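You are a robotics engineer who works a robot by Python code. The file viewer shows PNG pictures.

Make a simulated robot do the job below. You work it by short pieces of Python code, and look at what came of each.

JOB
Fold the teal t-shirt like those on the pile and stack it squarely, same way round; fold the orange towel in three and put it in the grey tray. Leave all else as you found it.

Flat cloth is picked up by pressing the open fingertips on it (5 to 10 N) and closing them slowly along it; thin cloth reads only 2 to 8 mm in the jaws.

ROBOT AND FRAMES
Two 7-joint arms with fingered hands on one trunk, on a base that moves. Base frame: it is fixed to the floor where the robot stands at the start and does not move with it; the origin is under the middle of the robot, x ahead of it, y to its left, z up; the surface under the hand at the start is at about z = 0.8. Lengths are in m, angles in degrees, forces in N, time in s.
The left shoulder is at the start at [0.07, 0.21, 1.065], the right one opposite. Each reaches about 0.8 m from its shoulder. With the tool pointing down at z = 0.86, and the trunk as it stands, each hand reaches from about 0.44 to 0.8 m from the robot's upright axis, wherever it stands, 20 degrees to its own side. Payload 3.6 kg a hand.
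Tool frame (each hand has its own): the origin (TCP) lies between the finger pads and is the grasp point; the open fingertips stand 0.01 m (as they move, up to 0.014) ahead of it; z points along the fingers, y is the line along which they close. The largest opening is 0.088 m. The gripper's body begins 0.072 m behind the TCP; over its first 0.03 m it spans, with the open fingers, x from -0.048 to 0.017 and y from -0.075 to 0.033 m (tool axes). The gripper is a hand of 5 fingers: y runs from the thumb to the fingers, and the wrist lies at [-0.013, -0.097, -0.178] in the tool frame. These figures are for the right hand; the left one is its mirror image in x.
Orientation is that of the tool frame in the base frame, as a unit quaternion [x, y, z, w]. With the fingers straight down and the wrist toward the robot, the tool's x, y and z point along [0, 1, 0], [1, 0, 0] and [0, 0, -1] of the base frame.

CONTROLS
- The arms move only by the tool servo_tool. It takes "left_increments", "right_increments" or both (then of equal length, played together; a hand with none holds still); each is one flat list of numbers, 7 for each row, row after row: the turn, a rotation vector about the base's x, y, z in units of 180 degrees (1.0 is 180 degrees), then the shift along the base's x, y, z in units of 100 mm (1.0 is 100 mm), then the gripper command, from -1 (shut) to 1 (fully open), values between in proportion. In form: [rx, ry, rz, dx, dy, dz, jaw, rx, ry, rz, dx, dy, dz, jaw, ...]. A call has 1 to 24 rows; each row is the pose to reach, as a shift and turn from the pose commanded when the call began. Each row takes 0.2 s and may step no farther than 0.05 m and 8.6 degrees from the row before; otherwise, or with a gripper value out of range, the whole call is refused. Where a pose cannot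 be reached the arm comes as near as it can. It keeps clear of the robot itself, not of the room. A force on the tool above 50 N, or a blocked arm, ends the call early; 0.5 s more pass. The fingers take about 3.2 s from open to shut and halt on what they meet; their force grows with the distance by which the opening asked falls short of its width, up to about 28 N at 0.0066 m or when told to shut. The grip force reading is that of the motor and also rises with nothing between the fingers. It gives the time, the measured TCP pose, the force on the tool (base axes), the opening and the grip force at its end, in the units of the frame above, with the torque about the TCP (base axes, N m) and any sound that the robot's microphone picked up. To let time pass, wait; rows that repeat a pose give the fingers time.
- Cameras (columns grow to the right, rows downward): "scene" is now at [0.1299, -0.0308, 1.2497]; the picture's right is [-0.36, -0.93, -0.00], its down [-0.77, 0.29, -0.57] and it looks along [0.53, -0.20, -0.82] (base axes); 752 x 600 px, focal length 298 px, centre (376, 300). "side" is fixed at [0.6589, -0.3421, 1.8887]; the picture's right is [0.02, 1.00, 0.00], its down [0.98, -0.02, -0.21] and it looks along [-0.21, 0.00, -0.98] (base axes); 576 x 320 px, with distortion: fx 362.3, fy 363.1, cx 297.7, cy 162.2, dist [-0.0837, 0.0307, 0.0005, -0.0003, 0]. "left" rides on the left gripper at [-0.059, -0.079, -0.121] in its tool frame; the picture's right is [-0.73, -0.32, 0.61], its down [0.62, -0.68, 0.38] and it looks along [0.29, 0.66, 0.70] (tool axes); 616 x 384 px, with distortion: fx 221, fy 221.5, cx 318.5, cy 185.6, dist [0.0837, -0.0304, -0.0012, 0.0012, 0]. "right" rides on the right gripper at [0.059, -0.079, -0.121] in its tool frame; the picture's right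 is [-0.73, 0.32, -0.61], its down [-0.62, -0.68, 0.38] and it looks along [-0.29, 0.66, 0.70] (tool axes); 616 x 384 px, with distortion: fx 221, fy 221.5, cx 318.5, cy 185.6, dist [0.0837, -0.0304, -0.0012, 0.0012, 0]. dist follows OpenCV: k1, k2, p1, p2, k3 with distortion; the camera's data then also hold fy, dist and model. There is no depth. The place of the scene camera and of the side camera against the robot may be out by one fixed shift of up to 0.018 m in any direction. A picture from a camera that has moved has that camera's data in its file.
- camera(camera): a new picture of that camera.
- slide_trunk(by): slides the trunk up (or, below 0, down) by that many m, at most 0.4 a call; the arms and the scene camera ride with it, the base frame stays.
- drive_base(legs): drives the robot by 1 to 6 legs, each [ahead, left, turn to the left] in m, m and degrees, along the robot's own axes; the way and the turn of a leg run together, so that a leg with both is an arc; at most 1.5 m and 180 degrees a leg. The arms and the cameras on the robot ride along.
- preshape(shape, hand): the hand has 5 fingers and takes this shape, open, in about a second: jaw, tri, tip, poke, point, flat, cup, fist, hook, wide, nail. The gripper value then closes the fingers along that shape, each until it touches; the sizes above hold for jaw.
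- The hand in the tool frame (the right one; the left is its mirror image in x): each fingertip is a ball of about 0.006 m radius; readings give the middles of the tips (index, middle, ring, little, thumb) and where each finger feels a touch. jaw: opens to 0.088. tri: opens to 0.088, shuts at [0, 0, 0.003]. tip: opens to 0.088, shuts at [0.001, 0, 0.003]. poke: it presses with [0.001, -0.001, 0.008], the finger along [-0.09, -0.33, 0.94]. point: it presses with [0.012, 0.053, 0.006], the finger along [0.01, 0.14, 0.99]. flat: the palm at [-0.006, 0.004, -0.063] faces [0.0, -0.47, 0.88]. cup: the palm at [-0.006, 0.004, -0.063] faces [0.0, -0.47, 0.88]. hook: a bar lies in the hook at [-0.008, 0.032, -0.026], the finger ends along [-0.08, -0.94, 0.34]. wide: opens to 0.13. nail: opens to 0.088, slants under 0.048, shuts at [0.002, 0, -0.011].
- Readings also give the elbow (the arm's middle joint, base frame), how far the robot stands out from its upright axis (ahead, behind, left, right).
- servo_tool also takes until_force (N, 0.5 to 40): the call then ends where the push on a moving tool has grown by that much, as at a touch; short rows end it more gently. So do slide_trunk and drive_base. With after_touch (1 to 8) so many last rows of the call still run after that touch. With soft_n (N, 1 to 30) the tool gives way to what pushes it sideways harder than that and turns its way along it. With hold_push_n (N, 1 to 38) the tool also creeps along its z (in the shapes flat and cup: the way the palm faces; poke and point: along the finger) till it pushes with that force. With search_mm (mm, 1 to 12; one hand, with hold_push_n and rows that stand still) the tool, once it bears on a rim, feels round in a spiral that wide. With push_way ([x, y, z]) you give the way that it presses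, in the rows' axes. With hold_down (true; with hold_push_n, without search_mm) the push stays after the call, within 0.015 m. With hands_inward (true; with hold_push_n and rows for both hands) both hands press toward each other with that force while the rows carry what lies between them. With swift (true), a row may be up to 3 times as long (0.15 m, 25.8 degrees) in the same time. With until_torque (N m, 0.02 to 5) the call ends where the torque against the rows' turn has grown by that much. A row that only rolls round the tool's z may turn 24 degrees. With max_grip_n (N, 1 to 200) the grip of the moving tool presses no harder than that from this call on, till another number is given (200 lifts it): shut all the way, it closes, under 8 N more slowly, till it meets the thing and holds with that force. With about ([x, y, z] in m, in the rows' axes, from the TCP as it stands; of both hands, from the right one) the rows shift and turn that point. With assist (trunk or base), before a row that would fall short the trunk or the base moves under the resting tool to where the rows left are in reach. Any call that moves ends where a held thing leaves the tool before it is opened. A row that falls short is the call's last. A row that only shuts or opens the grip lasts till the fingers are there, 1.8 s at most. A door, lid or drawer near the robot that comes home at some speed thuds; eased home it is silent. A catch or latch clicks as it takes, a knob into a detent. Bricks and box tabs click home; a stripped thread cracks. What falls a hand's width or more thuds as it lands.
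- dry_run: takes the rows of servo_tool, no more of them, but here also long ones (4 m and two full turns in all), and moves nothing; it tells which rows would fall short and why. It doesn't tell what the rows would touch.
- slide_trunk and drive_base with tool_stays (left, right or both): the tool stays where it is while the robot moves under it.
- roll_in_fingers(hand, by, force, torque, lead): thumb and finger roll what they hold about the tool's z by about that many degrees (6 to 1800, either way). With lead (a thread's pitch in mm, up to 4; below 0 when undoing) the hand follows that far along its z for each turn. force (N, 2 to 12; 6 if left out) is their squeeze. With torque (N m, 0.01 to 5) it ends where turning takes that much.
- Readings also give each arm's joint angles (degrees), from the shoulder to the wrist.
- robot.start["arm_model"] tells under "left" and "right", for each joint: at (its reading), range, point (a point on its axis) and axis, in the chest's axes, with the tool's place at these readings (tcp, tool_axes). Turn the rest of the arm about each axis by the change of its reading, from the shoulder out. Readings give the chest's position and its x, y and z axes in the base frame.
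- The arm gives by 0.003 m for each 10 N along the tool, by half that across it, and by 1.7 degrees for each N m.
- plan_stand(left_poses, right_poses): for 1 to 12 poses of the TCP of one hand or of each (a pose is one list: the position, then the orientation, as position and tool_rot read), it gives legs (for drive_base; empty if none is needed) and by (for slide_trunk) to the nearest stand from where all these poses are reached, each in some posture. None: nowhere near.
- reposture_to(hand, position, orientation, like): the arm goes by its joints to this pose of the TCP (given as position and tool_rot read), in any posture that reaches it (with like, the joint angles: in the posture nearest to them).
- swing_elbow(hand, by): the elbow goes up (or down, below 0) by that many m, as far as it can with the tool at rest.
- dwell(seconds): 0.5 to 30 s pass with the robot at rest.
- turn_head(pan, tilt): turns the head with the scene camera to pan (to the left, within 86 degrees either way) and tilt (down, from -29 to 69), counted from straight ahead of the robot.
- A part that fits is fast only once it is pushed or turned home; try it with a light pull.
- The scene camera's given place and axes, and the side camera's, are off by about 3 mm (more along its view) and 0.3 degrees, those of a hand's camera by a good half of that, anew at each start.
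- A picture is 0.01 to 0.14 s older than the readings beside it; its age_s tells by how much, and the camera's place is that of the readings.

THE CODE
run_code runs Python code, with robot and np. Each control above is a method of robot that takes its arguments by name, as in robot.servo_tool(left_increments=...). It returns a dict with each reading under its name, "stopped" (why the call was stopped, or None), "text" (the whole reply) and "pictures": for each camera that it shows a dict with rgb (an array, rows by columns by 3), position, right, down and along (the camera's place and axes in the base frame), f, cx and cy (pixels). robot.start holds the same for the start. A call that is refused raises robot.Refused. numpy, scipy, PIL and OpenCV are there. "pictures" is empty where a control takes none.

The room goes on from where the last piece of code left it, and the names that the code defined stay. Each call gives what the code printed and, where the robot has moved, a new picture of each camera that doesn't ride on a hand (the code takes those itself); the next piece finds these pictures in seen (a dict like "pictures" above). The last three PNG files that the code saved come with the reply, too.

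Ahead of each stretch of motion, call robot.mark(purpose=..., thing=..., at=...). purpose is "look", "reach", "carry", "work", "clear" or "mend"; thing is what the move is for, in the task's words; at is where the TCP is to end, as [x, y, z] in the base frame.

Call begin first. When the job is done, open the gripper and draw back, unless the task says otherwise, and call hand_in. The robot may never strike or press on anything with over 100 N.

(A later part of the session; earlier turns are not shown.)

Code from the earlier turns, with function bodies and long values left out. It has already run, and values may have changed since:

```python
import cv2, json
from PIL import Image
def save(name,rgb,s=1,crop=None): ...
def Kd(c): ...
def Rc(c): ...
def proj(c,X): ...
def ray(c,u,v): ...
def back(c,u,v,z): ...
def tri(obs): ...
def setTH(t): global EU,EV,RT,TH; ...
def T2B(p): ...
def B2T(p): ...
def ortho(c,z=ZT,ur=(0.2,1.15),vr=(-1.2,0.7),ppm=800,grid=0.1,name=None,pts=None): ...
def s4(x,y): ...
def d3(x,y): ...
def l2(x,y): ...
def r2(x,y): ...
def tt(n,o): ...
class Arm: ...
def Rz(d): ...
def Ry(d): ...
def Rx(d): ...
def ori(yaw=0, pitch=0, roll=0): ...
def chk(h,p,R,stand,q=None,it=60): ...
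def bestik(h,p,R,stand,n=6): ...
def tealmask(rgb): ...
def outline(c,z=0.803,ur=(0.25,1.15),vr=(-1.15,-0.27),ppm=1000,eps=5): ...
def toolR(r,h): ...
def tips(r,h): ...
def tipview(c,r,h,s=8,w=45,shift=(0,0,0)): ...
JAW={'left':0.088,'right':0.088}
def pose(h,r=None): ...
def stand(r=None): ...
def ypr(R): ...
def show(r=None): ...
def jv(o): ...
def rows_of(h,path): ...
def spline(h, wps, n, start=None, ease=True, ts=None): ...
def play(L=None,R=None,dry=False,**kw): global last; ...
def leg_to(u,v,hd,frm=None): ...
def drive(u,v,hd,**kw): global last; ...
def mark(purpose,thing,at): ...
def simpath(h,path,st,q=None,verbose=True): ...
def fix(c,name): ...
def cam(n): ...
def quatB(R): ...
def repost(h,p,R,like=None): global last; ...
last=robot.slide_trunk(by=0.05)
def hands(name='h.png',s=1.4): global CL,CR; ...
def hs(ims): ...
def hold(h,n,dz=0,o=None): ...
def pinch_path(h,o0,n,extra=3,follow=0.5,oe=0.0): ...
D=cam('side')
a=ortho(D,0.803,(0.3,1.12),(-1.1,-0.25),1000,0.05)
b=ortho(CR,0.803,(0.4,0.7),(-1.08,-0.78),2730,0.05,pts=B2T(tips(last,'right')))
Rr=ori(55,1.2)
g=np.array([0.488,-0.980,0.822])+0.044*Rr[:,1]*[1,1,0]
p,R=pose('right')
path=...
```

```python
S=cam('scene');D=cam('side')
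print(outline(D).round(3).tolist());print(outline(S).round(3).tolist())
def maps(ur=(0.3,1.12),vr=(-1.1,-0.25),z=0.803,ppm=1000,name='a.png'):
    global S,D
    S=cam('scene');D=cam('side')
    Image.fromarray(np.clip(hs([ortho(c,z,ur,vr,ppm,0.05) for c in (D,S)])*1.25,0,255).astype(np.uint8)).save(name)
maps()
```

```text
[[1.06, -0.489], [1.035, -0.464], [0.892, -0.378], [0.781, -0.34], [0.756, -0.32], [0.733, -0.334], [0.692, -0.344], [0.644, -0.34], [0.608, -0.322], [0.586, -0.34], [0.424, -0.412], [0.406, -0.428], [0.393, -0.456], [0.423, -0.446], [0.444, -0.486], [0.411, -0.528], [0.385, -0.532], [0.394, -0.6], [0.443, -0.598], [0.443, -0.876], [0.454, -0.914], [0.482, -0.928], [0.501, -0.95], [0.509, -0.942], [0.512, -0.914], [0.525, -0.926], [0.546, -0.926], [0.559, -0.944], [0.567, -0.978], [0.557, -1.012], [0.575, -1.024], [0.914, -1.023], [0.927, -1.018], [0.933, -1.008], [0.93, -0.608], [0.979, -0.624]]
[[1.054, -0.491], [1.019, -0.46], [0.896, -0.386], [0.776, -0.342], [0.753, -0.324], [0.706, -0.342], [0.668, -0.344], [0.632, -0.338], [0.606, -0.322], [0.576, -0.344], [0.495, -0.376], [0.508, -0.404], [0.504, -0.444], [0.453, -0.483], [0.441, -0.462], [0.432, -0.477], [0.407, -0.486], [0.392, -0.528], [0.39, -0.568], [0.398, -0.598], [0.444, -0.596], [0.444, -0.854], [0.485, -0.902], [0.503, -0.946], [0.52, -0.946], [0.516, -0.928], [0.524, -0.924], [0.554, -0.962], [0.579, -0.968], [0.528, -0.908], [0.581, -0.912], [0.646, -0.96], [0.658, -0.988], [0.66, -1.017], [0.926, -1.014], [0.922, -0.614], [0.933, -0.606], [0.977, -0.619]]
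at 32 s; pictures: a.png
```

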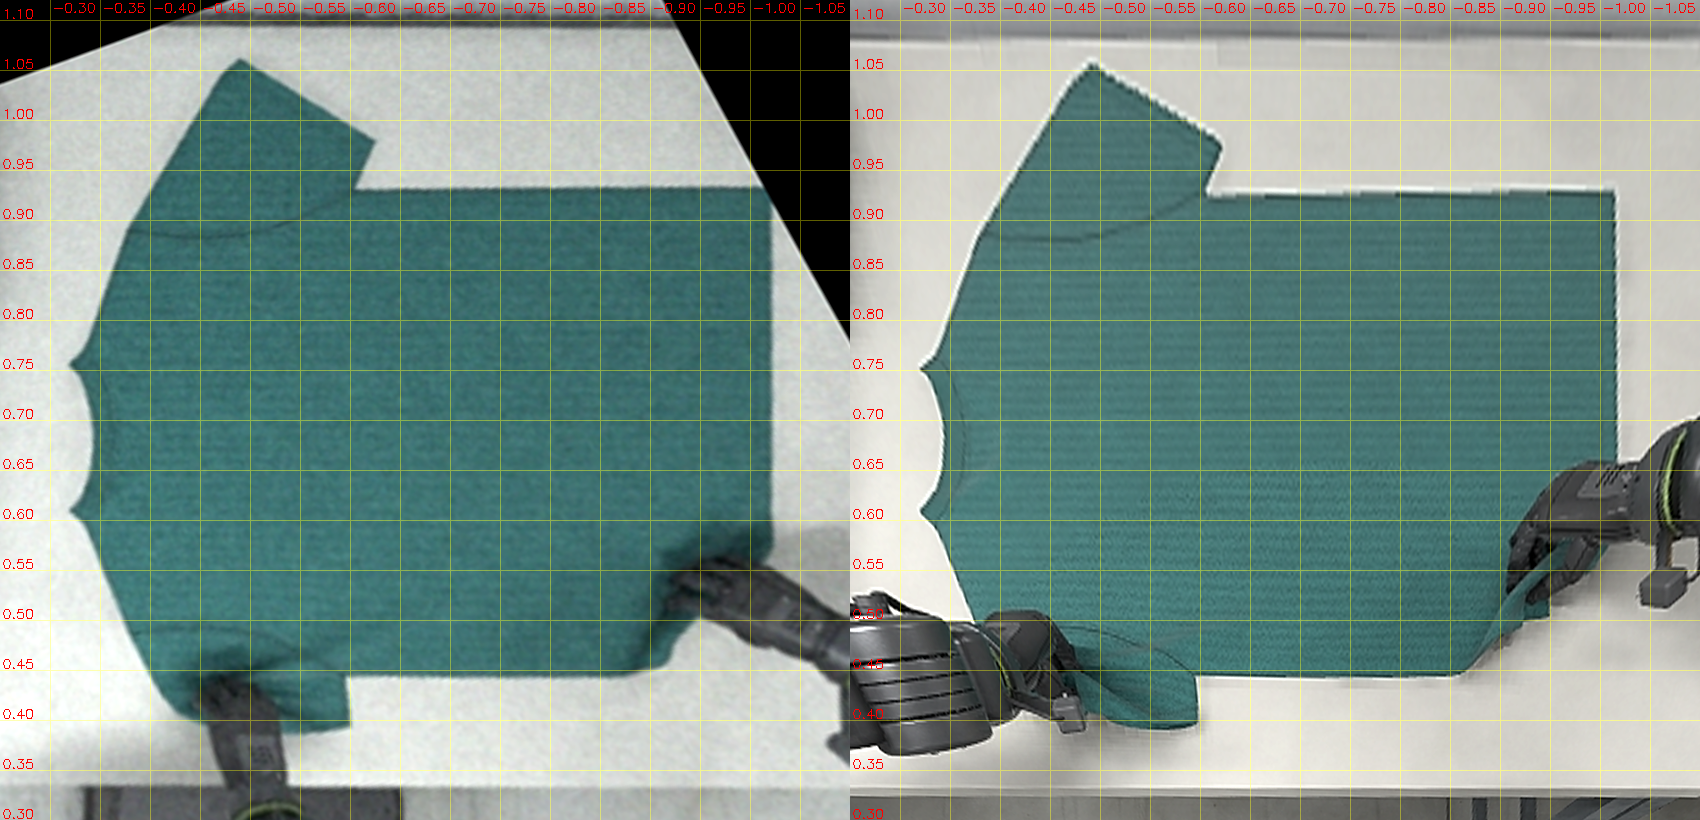

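```python
JAW['left']=JAW['right']=0.0
eL=np.array([0.675,-0.492,0.838]);eR=np.array([0.595,-0.958,0.835])
pL=spline('left',[([0.445,-0.482,0.865],ori(0,0),0),([0.545,-0.488,0.915],ori(0,-3),0),([0.635,-0.491,0.875],ori(0,-8),0),(eL,ori(0,-10),0)],20,ts=[0,0.22,0.52,0.8,1])
pR=spline('right',[([0.525,-0.935,0.84],ori(56,0),0),([0.548,-0.946,0.862],Ry(8)@ori(64),0),([0.58,-0.954,0.85],Ry(18)@ori(74),0),(eR,Ry(25)@ori(80),0)],20,ts=[0,0.22,0.52,0.8,1])
r=play(pL,pR,dry=True)
if 'every row is in reach' in r['text']:
    mark('work','teal t-shirt',eL)
    play(pL,pR);hands();maps()
```

```text
right hand would fall short: row 17, 18, 19, 20 (row 17: joint 6 at its end (1 is at the shoulder); short by 0.007 m and 3.0 degrees; no clear posture reaches the last pose from here; it does with the base 0.1 m ahead and 0.0 to the left; it does with the tool turned by [-14.0, -26.0, 2.0] degrees about the base axes; with assist the robot looks for a place from which the rows are in reach)
left fingertips at the last pose, as now bent (base frame): [[0.477, -0.703, 0.829], [0.475, -0.686, 0.833], [0.478, -0.673, 0.835], [0.485, -0.662, 0.845], [0.467, -0.698, 0.836]]
right fingertips at the last pose, as now bent (base frame): [[0.224, -1.09, 0.834], [0.24, -1.098, 0.825], [0.251, -1.107, 0.82], [0.266, -1.115, 0.825], [0.224, -1.105, 0.833]]
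at 32 s; pictures: scene, side
```

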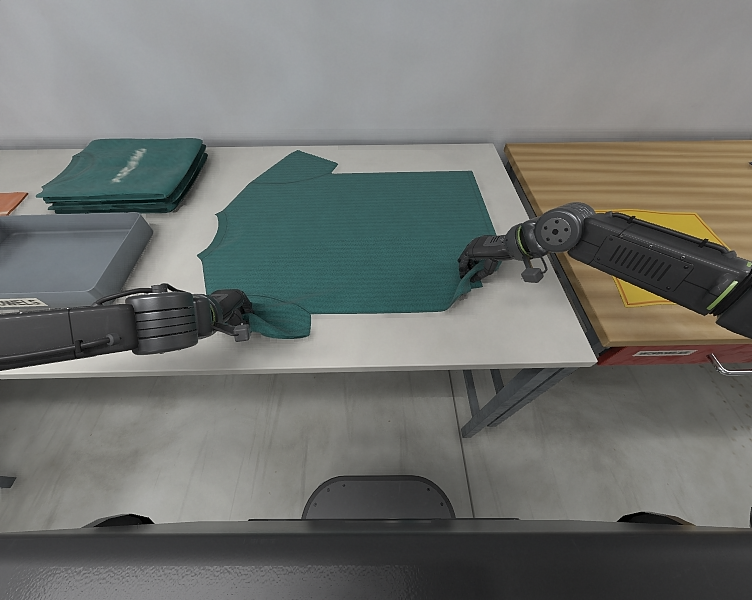

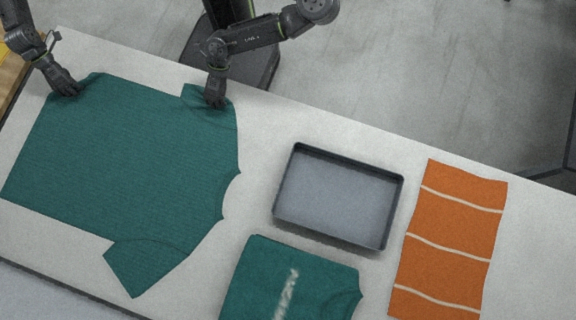

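```python
pR=spline('right',[([0.525,-0.935,0.84],ori(56,0),0),([0.548,-0.946,0.862],Ry(4)@ori(62),0),([0.58,-0.954,0.85],Ry(9)@ori(70),0),(eR,Ry(12)@ori(75),0)],20,ts=[0,0.22,0.52,0.8,1])
r=play(pL,pR,dry=True)
if 'every row is in reach' in r['text']:
    mark('work','teal t-shirt',eL)
    play(pL,pR);hands();maps()
```

```text
every row is in reach
left fingertips at the last pose, as now bent (base frame): [[0.477, -0.703, 0.829], [0.475, -0.686, 0.833], [0.478, -0.673, 0.835], [0.485, -0.662, 0.845], [0.467, -0.698, 0.836]]
right fingertips at the last pose, as now bent (base frame): [[0.225, -1.09, 0.832], [0.241, -1.1, 0.826], [0.253, -1.11, 0.825], [0.265, -1.118, 0.834], [0.223, -1.104, 0.832]]
t 36.7 stopped: None stand [-0.009 -0.717 -1.63   0.051]
  left [ 0.675  -0.492   0.8358] [  0.  -10.   -0.1] F [ 0.1 -0.5  0. ] open 0.0038 grip 28.3 q [  90   32 -108   59   84  -51   35] elb [ 0.34 -0.38  1.1 ]
  right [ 0.5955 -0.9578  0.8314] [75.4 -3.4 11.7] F [-0.3  0.2 -0.9] open 0.0033 grip 28.4 q [ 78  29 -84  38 119 -80 -70] elb [ 0.33 -1.06  1.06]
at 38 s; pictures: scene, side, h.png, a.png
```

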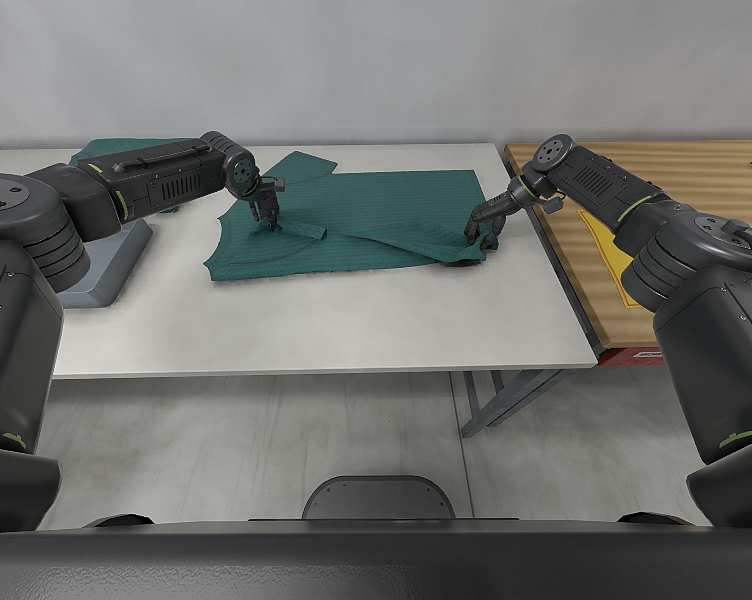

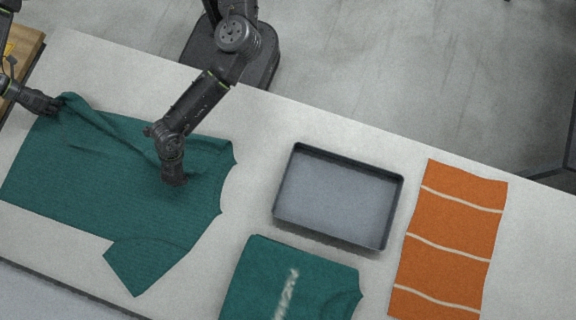

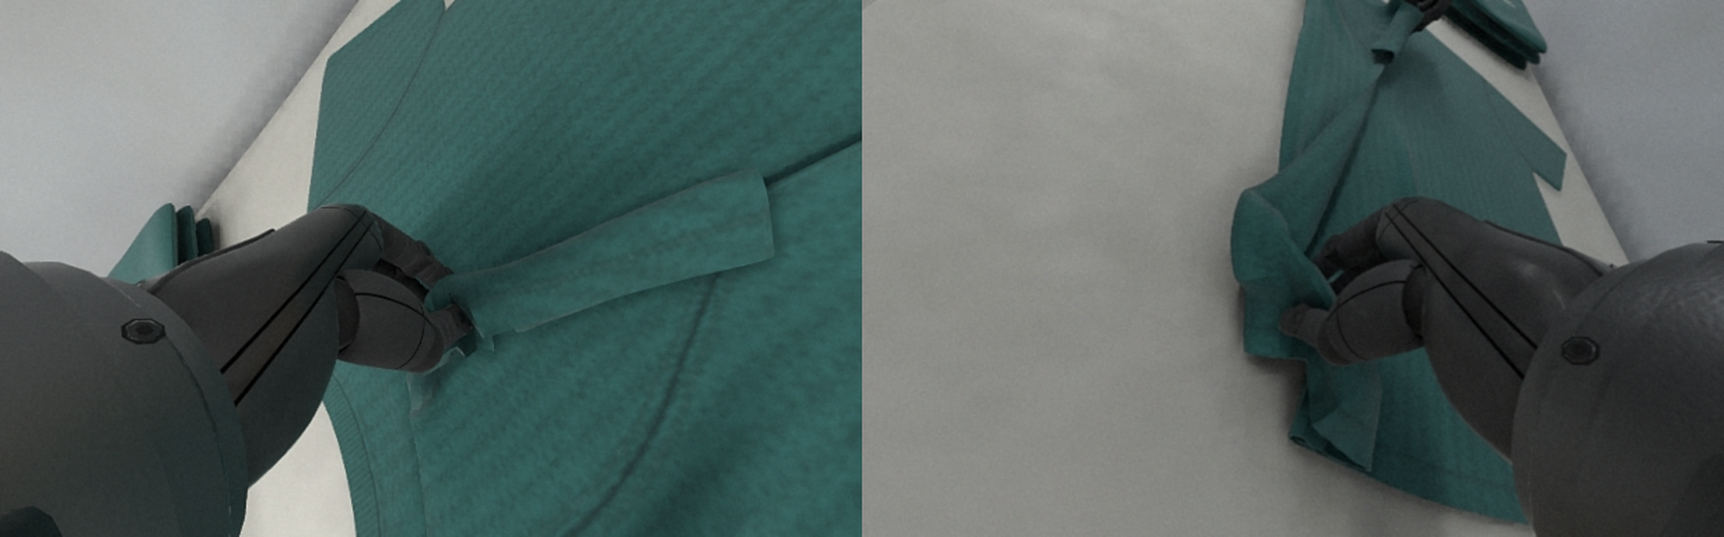

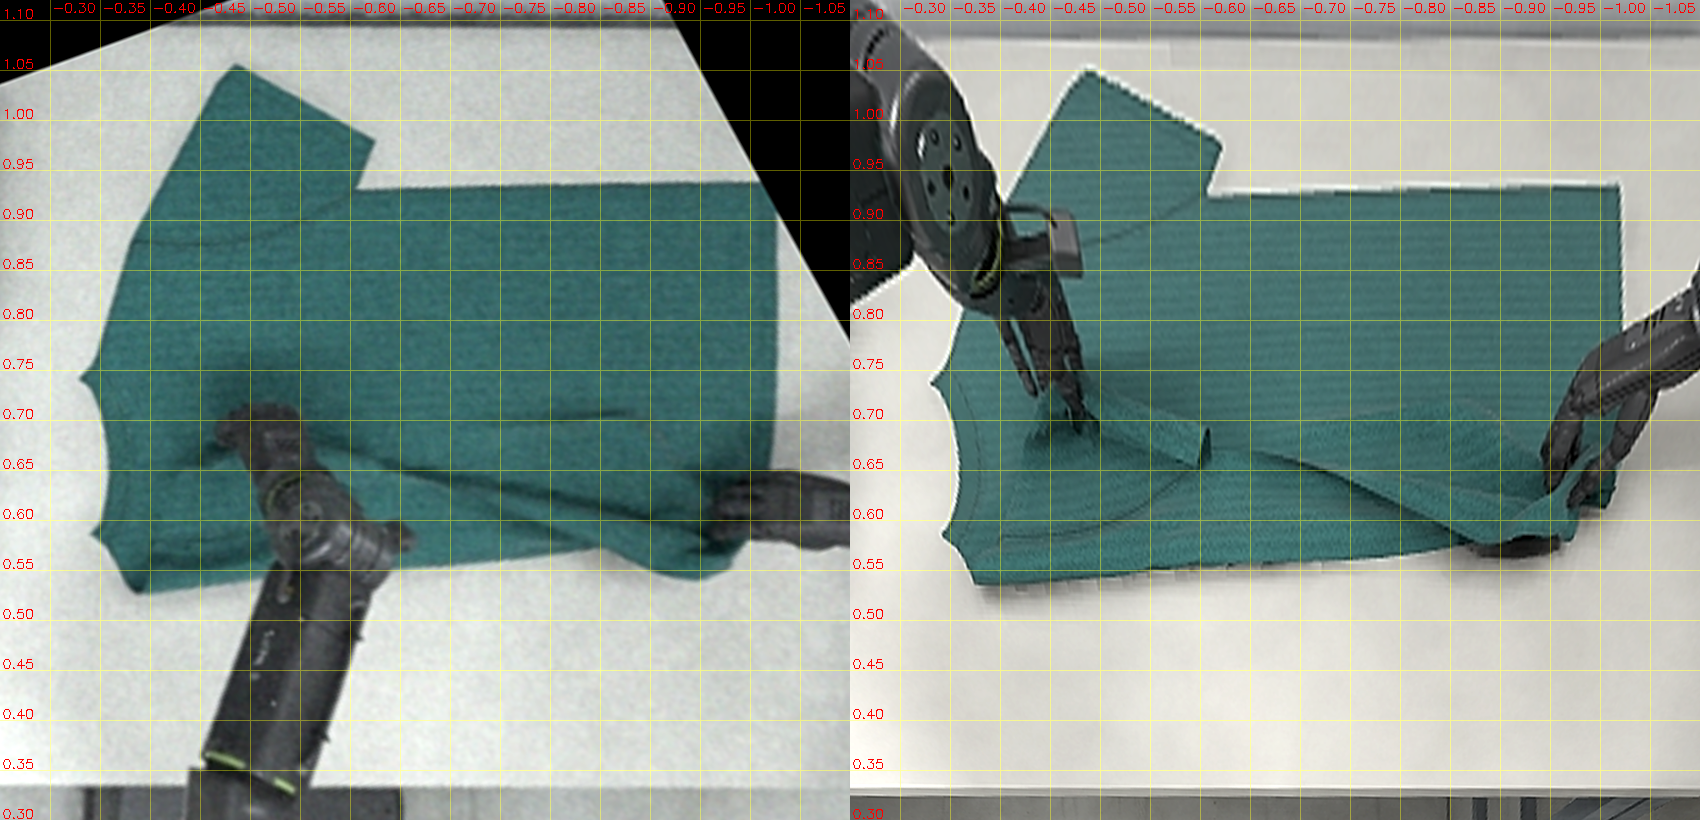

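```python
mark('work','teal t-shirt',[0.685,-0.492,0.832])
pl,Rl=pose('left');pr,Rr=pose('right')
pL=spline('left',[([0.682,-0.492,0.832],ori(0,-10),0)],4);pR=spline('right',[([0.572,-0.956,0.832],Ry(12)@ori(78),0)],4)
pL+=[(pL[-1][0],pL[-1][1],0.04)]*6;pR+=[(pR[-1][0],pR[-1][1],0.04)]*6
play(pL,pR);hands();maps()
```

```text
t 41.3 stopped: None stand [-0.009 -0.717 -1.63   0.05 ]
  left [ 0.6823 -0.4919  0.8318] [  0. -10.  -0.] F [-0.6  0.3  0.1] open 0.0401 grip 0.1 q [  89   30 -108   56   85  -50   32] elb [ 0.35 -0.38  1.1 ]
  right [ 0.5715 -0.9566  0.8323] [78.2 -2.4 11.8] F [ 0.5 -1.2 -0.9] open 0.04 grip 0.0 q [ 79  36 -89  51 123 -76 -68] elb [ 0.31 -1.09  1.06]
at 41 s; pictures: scene, side, h.png, a.png
```

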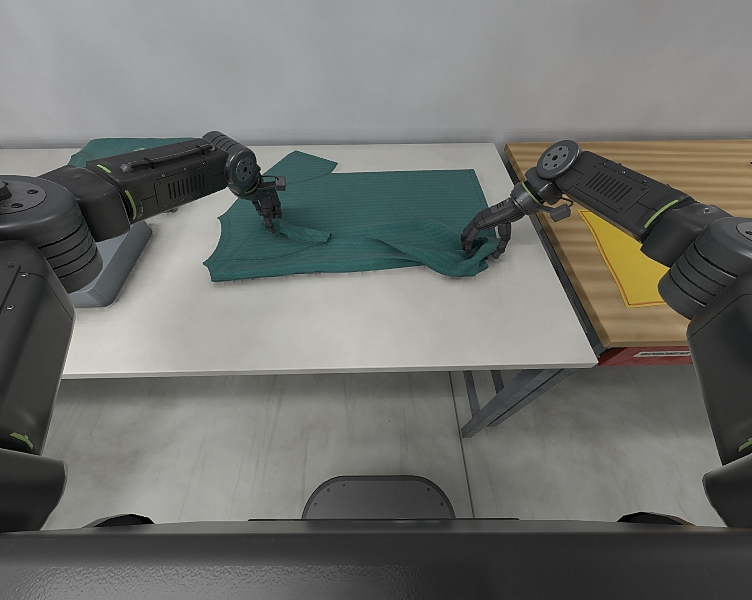

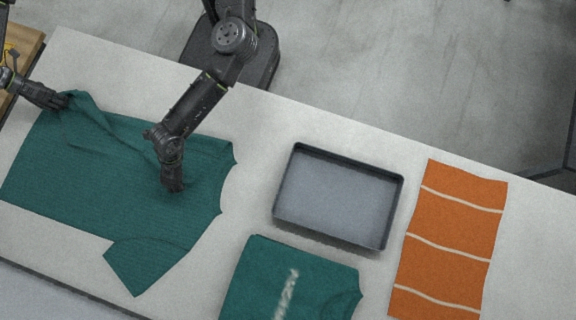

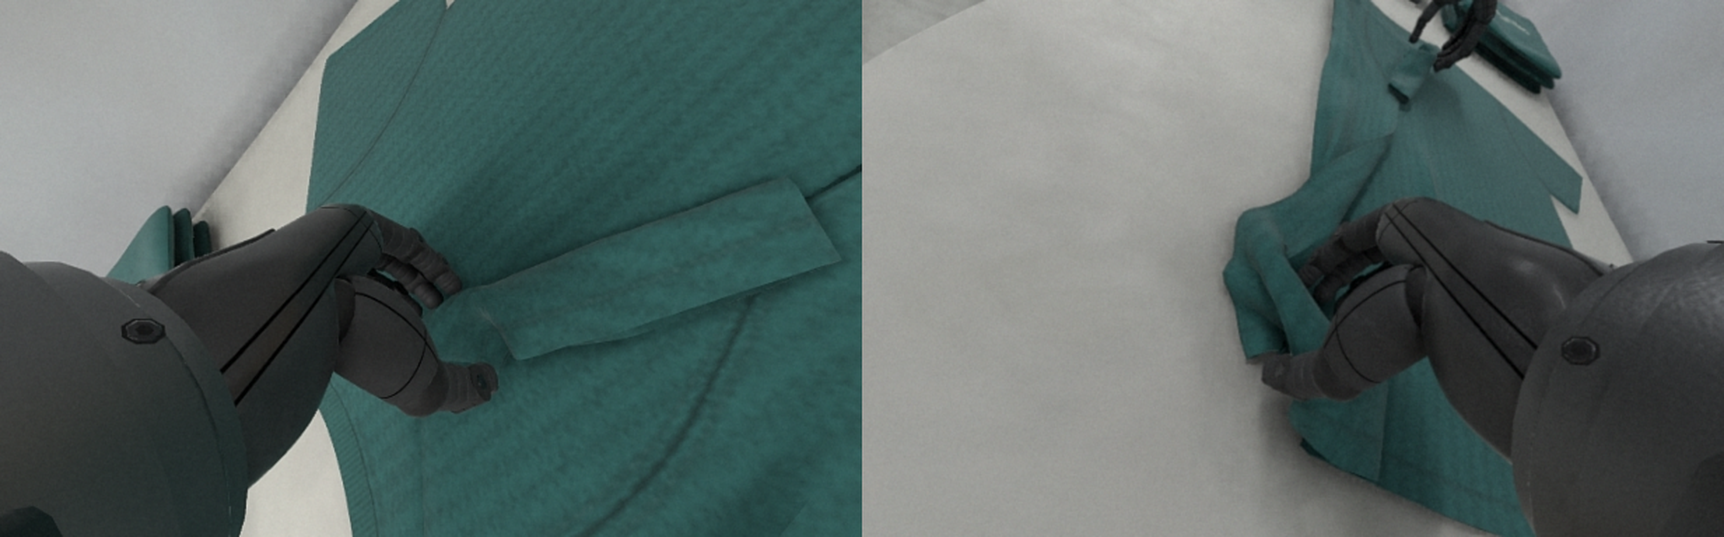

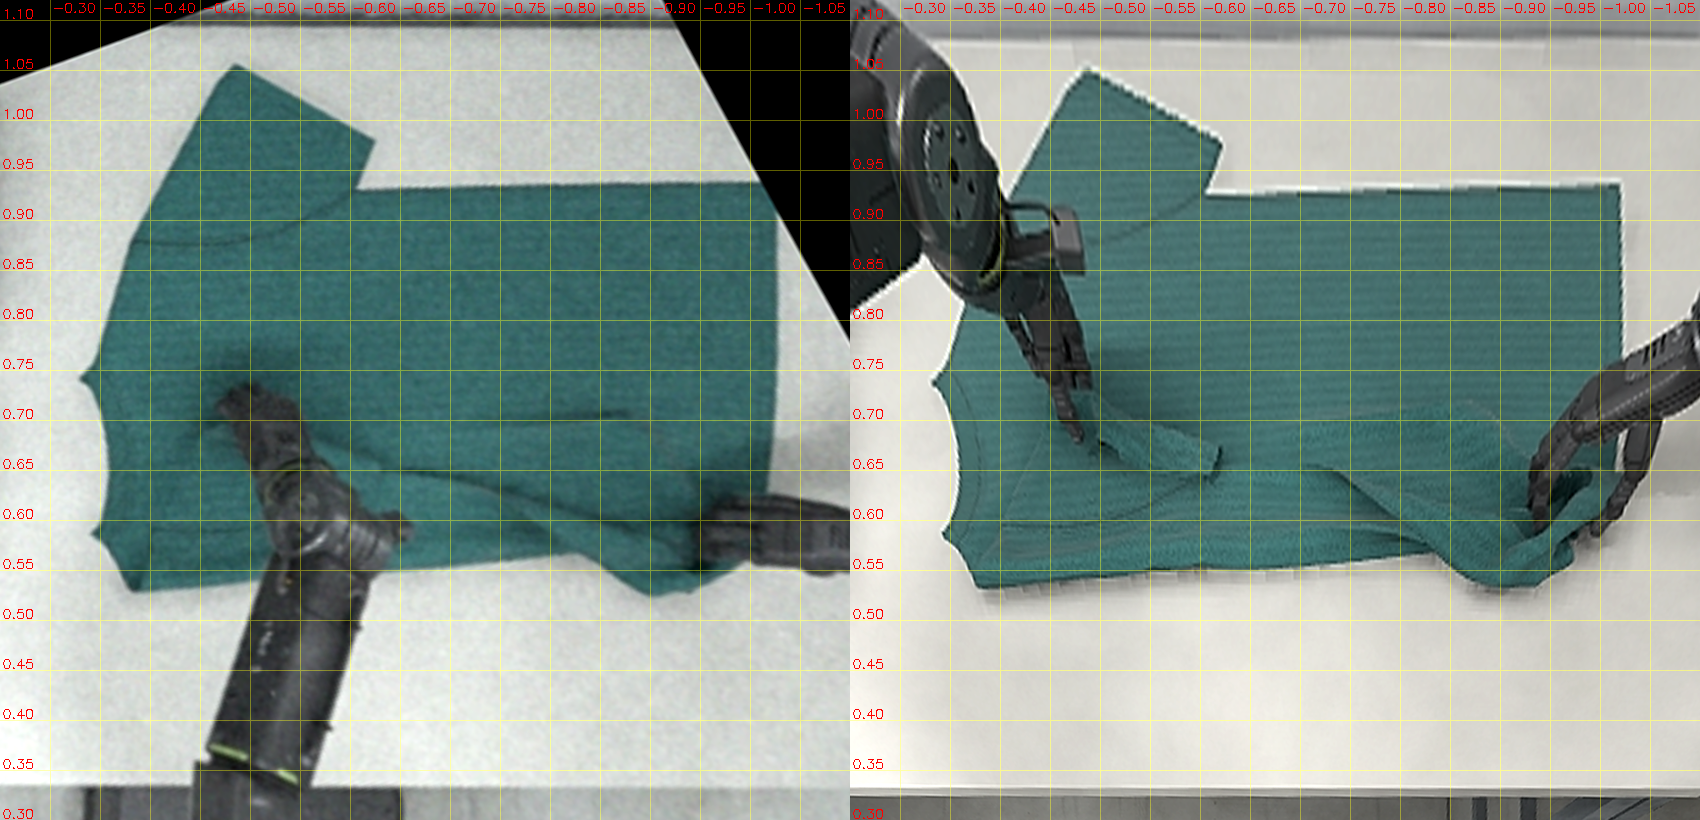

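```python
mark('clear','teal t-shirt',[0.56,-0.975,0.885])
play(None,spline('right',[([0.568,-0.96,0.86],Ry(8)@ori(72),0.04),([0.56,-0.975,0.885],ori(60),0.04)],6))
hands();maps((0.45,0.8),(-1.08,-0.66),0.808,2000)
save('b.png',np.clip(CR['rgb']*1.7,0,255),4,(170,100,480,384))
```

```text
t 43.1 stopped: None stand [-0.009 -0.717 -1.63   0.05 ]
  left [ 0.6817 -0.4921  0.8321] [  0. -10.  -0.] F [0.1 0.5 0.1] open 0.0401 grip 0.0 q [  89   30 -108   56   85  -50   32] elb [ 0.35 -0.38  1.1 ]
  right [ 0.5595 -0.9755  0.8848] [60.   0.3 -0. ] F [ 0.2 -0.  -0.8] open 0.04 grip 0.1 q [ 85  56 -91  84 112 -54 -42] elb [ 0.25 -1.17  1.1 ]
at 43 s; pictures: scene, side, h.png, a.png, b.png
```

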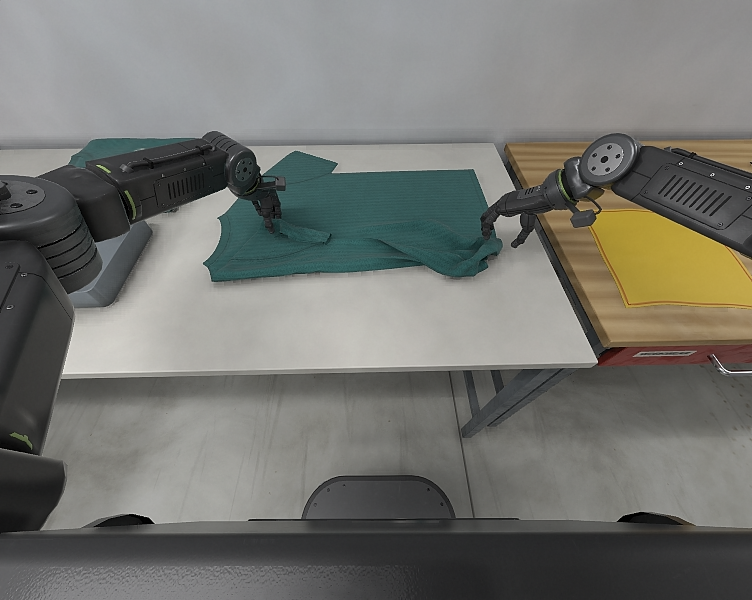

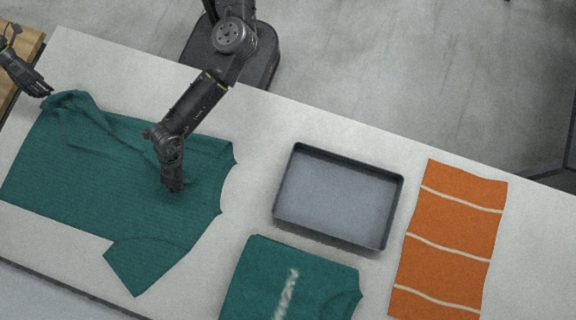

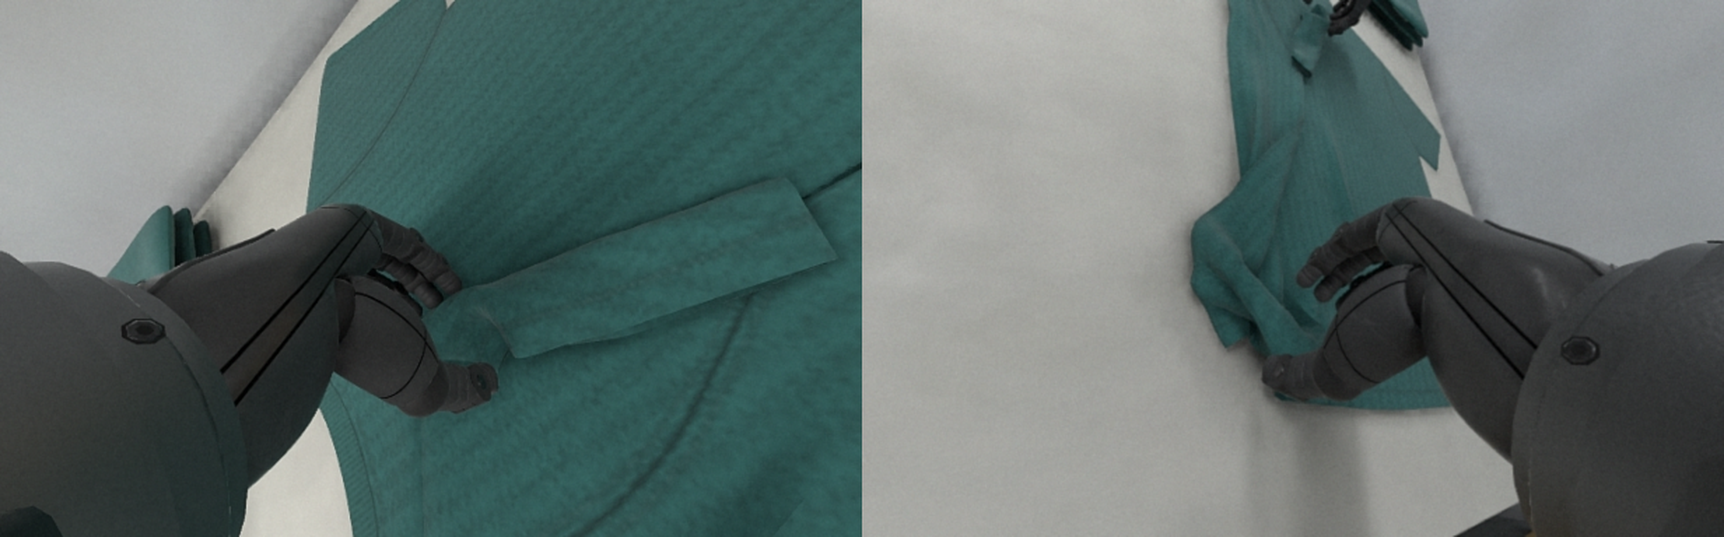

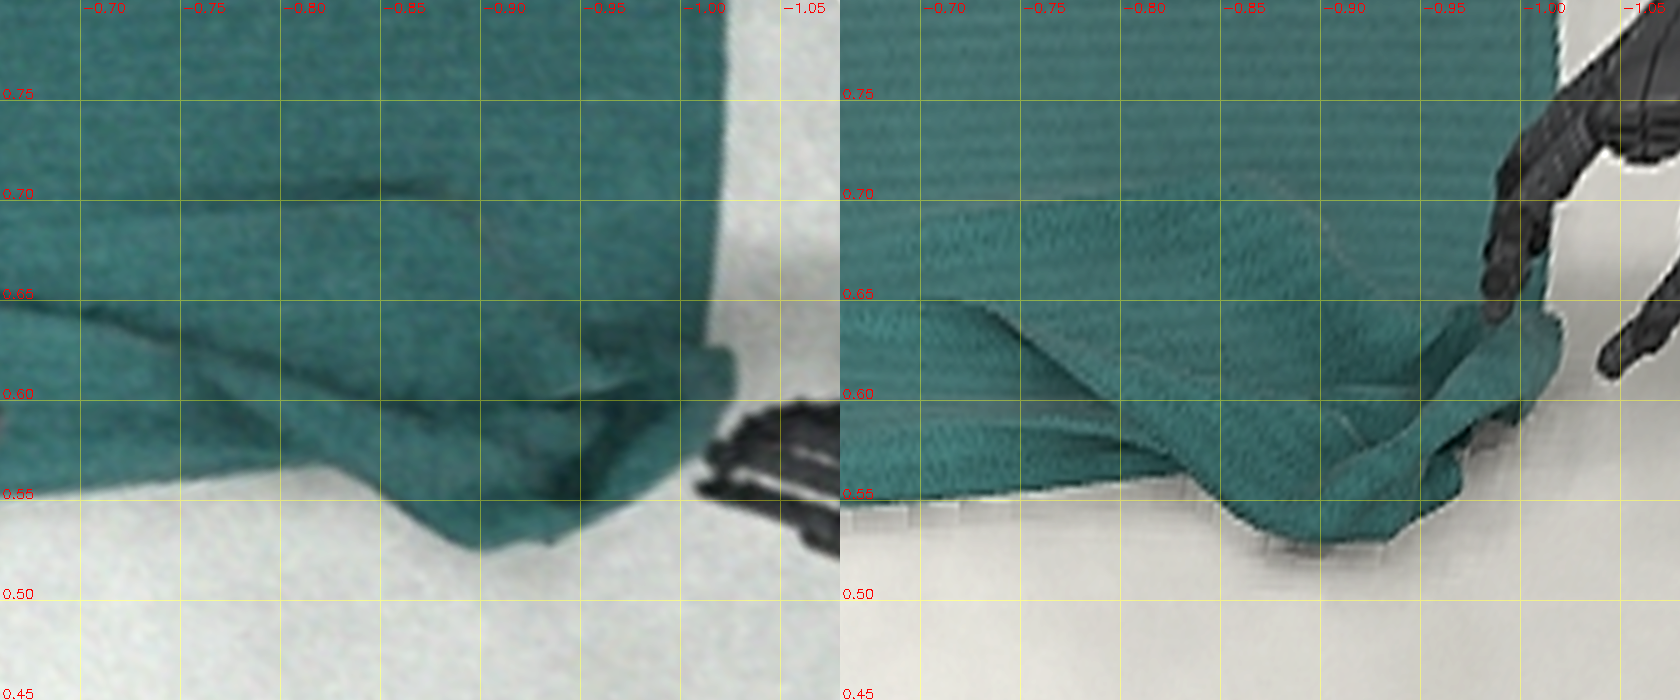

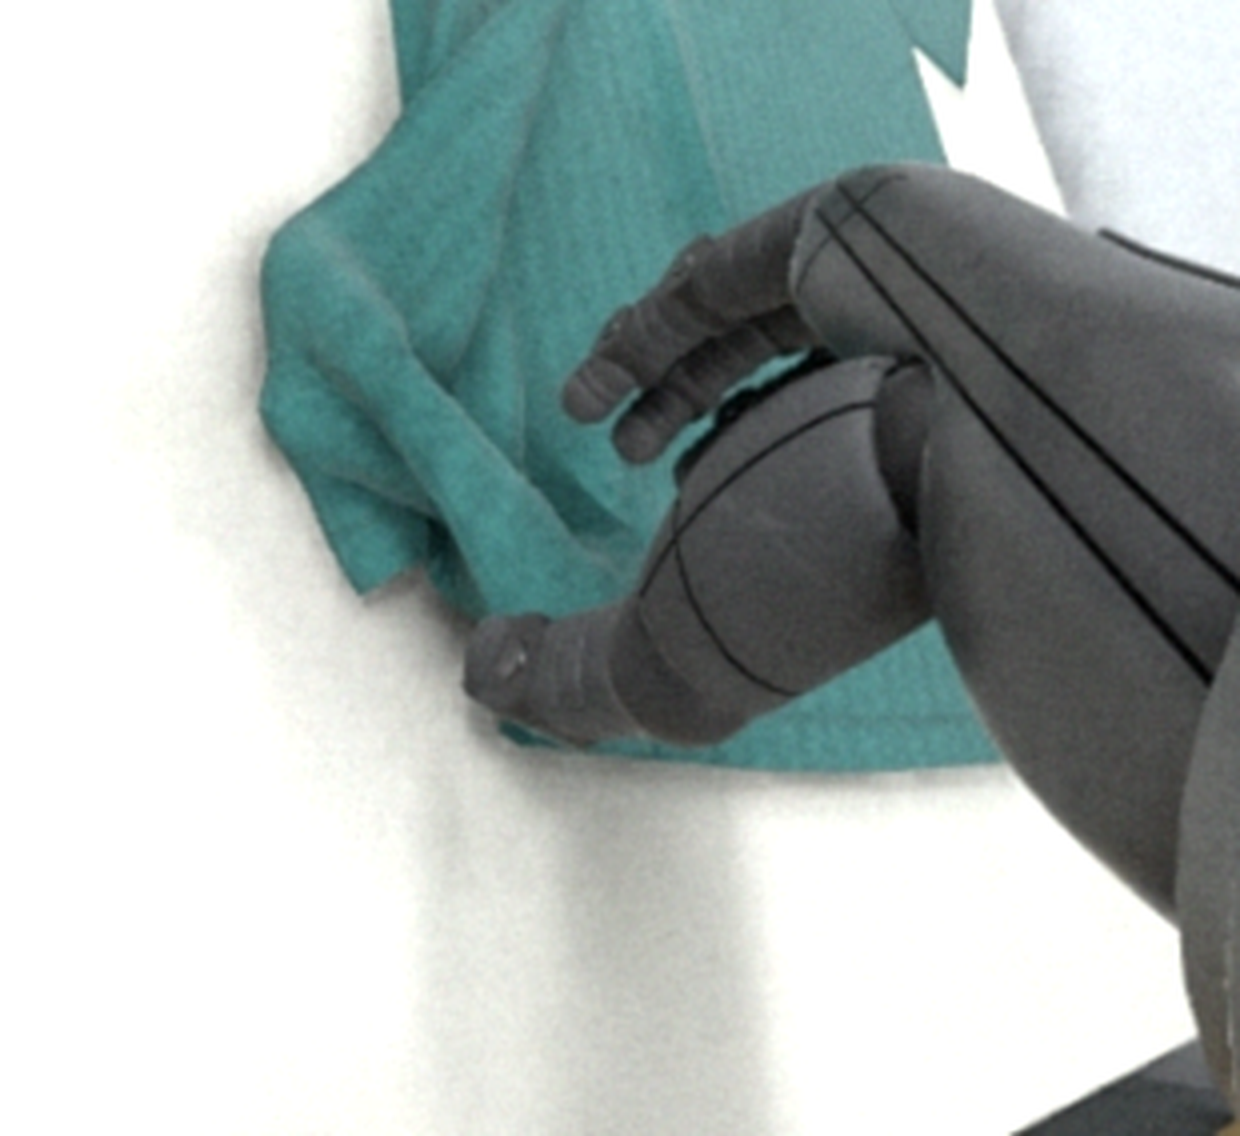

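```python
def zoom(c,x0,y0,x1,y1,s,gain=1.6,step=10):
    im=np.array(Image.fromarray(np.clip(c['rgb']*gain,0,255).astype(np.uint8)).crop((x0,y0,x1,y1)).resize(((x1-x0)*s,(y1-y0)*s),Image.BICUBIC))
    for x in range((x0//step+1)*step,x1,step):
        X=int((x-x0+.5)*s);cv2.line(im,(X,0),(X,8),(255,0,0),1);cv2.putText(im,str(x),(X-12,20),0,0.4,(255,0,0),1)
    for y in range((y0//step+1)*step,y1,step):
        Y=int((y-y0+.5)*s);cv2.line(im,(0,Y),(8,Y),(255,0,0),1);cv2.putText(im,str(y),(10,Y+4),0,0.4,(255,0,0),1)
    return im
Image.fromarray(hs([zoom(S,430,225,515,290,10),zoom(CR,225,195,290,260,10)])).save('a.png')
Image.fromarray(zoom(D,30,80,110,130,12)).save('b.png')
```

```text
at 43 s; pictures: a.png, b.png
```

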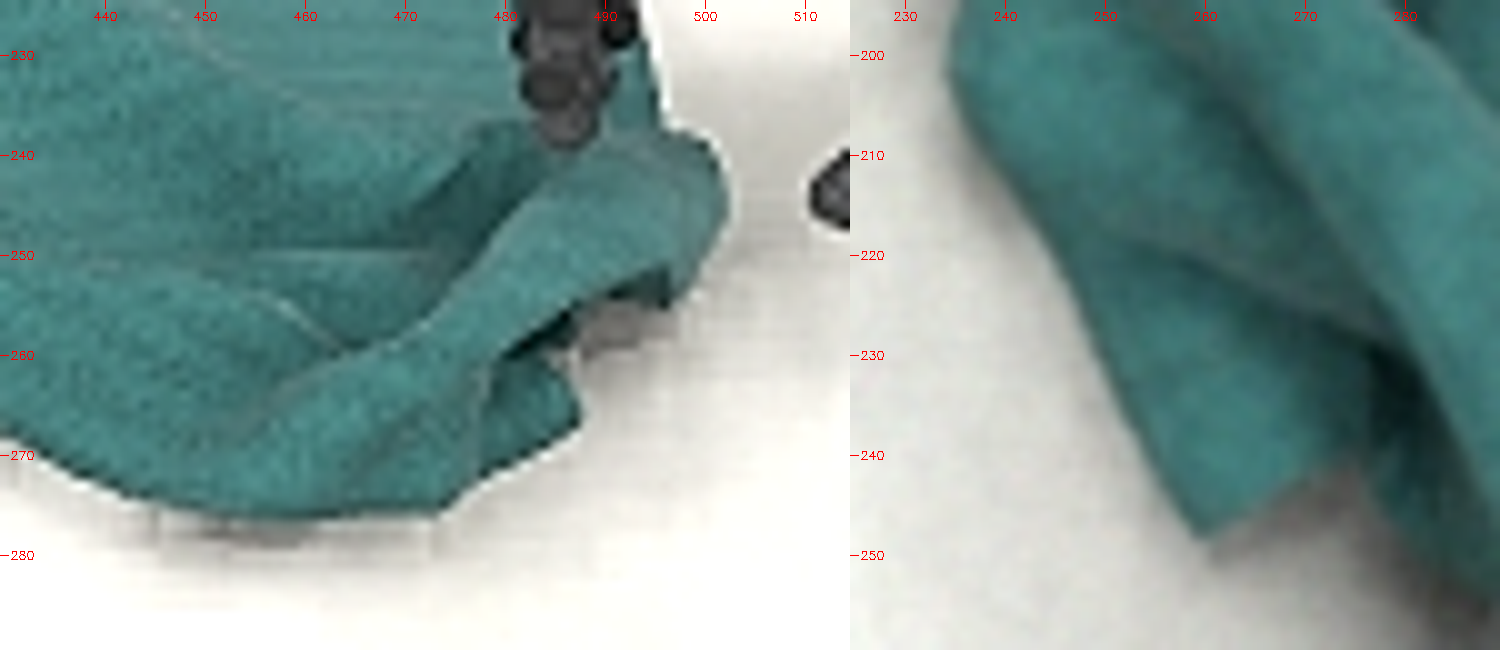

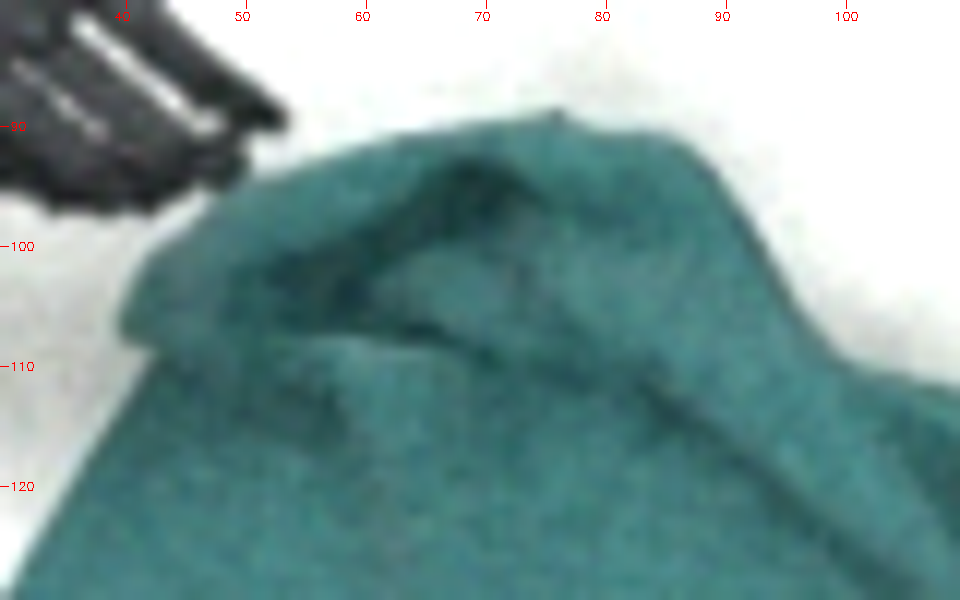

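```python
tt('corner',[(S,487.7,267),(CR,259.7,248.6)])
tt('kink',[(S,473.5,275.5),(CR,234.5,202),(D,76,88.5)])
tt('hem pt',[(S,485,260.7),(CR,274.5,241)])
for n,(u,v) in dict(corner=(259.7,248.6),kink=(234.5,202),hem=(274.5,241),ridge=(270,185),ridge2=(300,226)).items():
    print(n,[B2T(back(CR,u,v,z)).round(3) for z in (0.803,0.81,0.82,0.83)])
```

```text
corner [ 0.5602 -0.9742  0.8005] [0.0003 0.0003]
kink [ 0.5289 -0.9342  0.8101] [0.0006 0.0018 0.0016]
hem pt [ 0.5714 -0.9683  0.8089] [0.0002 0.0002]
corner [array([ 0.559, -0.975,  0.803]), array([ 0.556, -0.976,  0.81 ]), array([ 0.552, -0.978,  0.82 ]), array([ 0.547, -0.98 ,  0.83 ])]
kink [array([ 0.533, -0.932,  0.803]), array([ 0.531, -0.935,  0.81 ]), array([ 0.527, -0.939,  0.82 ]), array([ 0.524, -0.943,  0.83 ])]
hem [array([ 0.575, -0.967,  0.803]), array([ 0.571, -0.968,  0.81 ]), array([ 0.566, -0.971,  0.82 ]), array([ 0.561, -0.973,  0.83 ])]
ridge [array([ 0.569, -0.906,  0.803]), array([ 0.566, -0.91 ,  0.81 ]), array([ 0.561, -0.915,  0.82 ]), array([ 0.556, -0.921,  0.83 ])]
ridge2 [array([ 0.606, -0.949,  0.803]), array([ 0.601, -0.951,  0.81 ]), array([ 0.595, -0.954,  0.82 ]), array([ 0.588, -0.958,  0.83 ])]
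at 43 s; pictures: none, as the robot has not moved
```

```python
Rr=Ry(-12)@ori(82,2.8)
thumb=np.array([0.558,-0.981,0.806])
g=thumb-Rr@np.array([0,-0.0195,0.003])
print(g, [ (g+Rr@np.array(t)).round(4) for t in ([0.005,0.02,0.003],[-0.009,0.02,0.003],[-0.023,0.02,0])])
mark('mend','teal t-shirt',g)
pR=spline('right',[(g+[-0.006,-0.006,0.04],Rr,0.027),(g+[0,0,0.014],Rr,0.027)],8)
pR=[(a,b,0.027) for a,b,c in pR]
play(None,pR);hands(s=2)
print(B2T(tips(last,'right')).round(4))
```

```text
[ 0.55981041 -0.96185795  0.81042203] [array([ 0.5581, -0.9412,  0.808 ]), array([ 0.5717, -0.9432,  0.8109]), array([ 0.5846, -0.9453,  0.8167])]
t 45.2 stopped: None stand [-0.009 -0.717 -1.63   0.05 ]
  left [ 0.6817 -0.492   0.8318] [  0. -10.  -0.] F [-0.4  0.6  0.1] open 0.0401 grip 0.1 q [  89   30 -108   56   85  -50   33] elb [ 0.35 -0.38  1.1 ]
  right [ 0.5599 -0.9621  0.8245] [ 82.7   4.3 -11.8] F [0.1 0.4 0.2] open 0.026 grip 0.1 q [ 72  53 -84  80 118 -52 -77] elb [ 0.25 -1.16  1.05]
[[ 0.5582 -0.9415  0.8211]
 [ 0.5716 -0.9437  0.8258]
 [ 0.5843 -0.9454  0.8305]
 [ 0.5958 -0.9469  0.8433]
 [ 0.5581 -0.982   0.8198]]
at 45 s; pictures: scene, side
```

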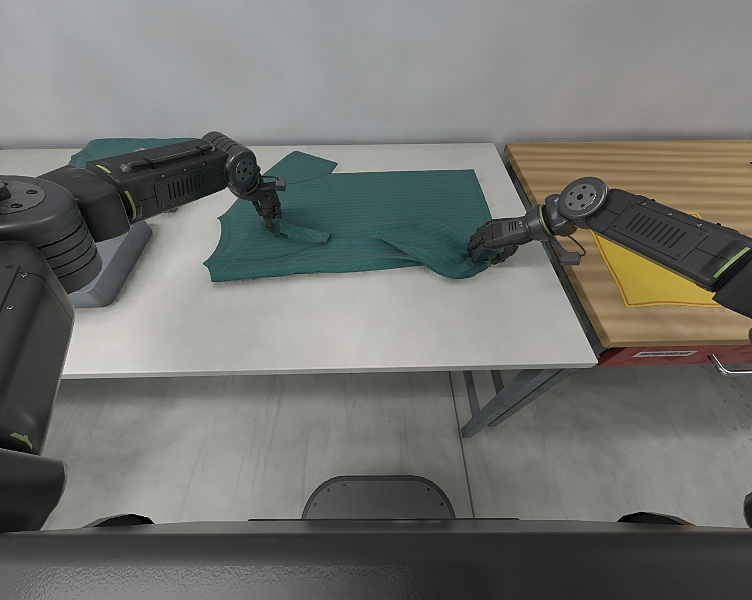

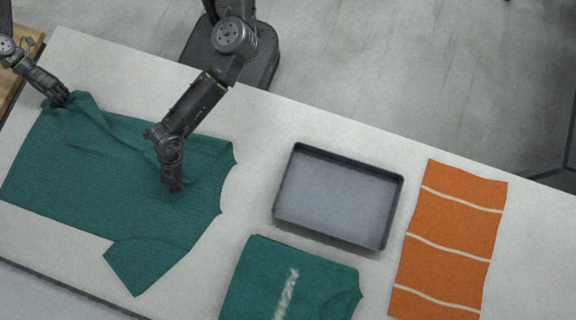

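```python
def cz(h,name='b.png',s=4,gain=1.7):
    c=cam(h)
    box=(200,130,430,330) if h=='right' else (230,130,460,330)
    im=zoom(c,*box,s,gain,20)
    T=tips(last,h);T[:,2]=0.802
    for p in proj(c,T): cv2.circle(im,(int((p[0]-box[0]+.5)*s),int((p[1]-box[1]+.5)*s)),5,(255,0,255),1)
    if name: Image.fromarray(im).save(name)
    return im
cz('right');
```

```text
at 45 s; pictures: b.png
```

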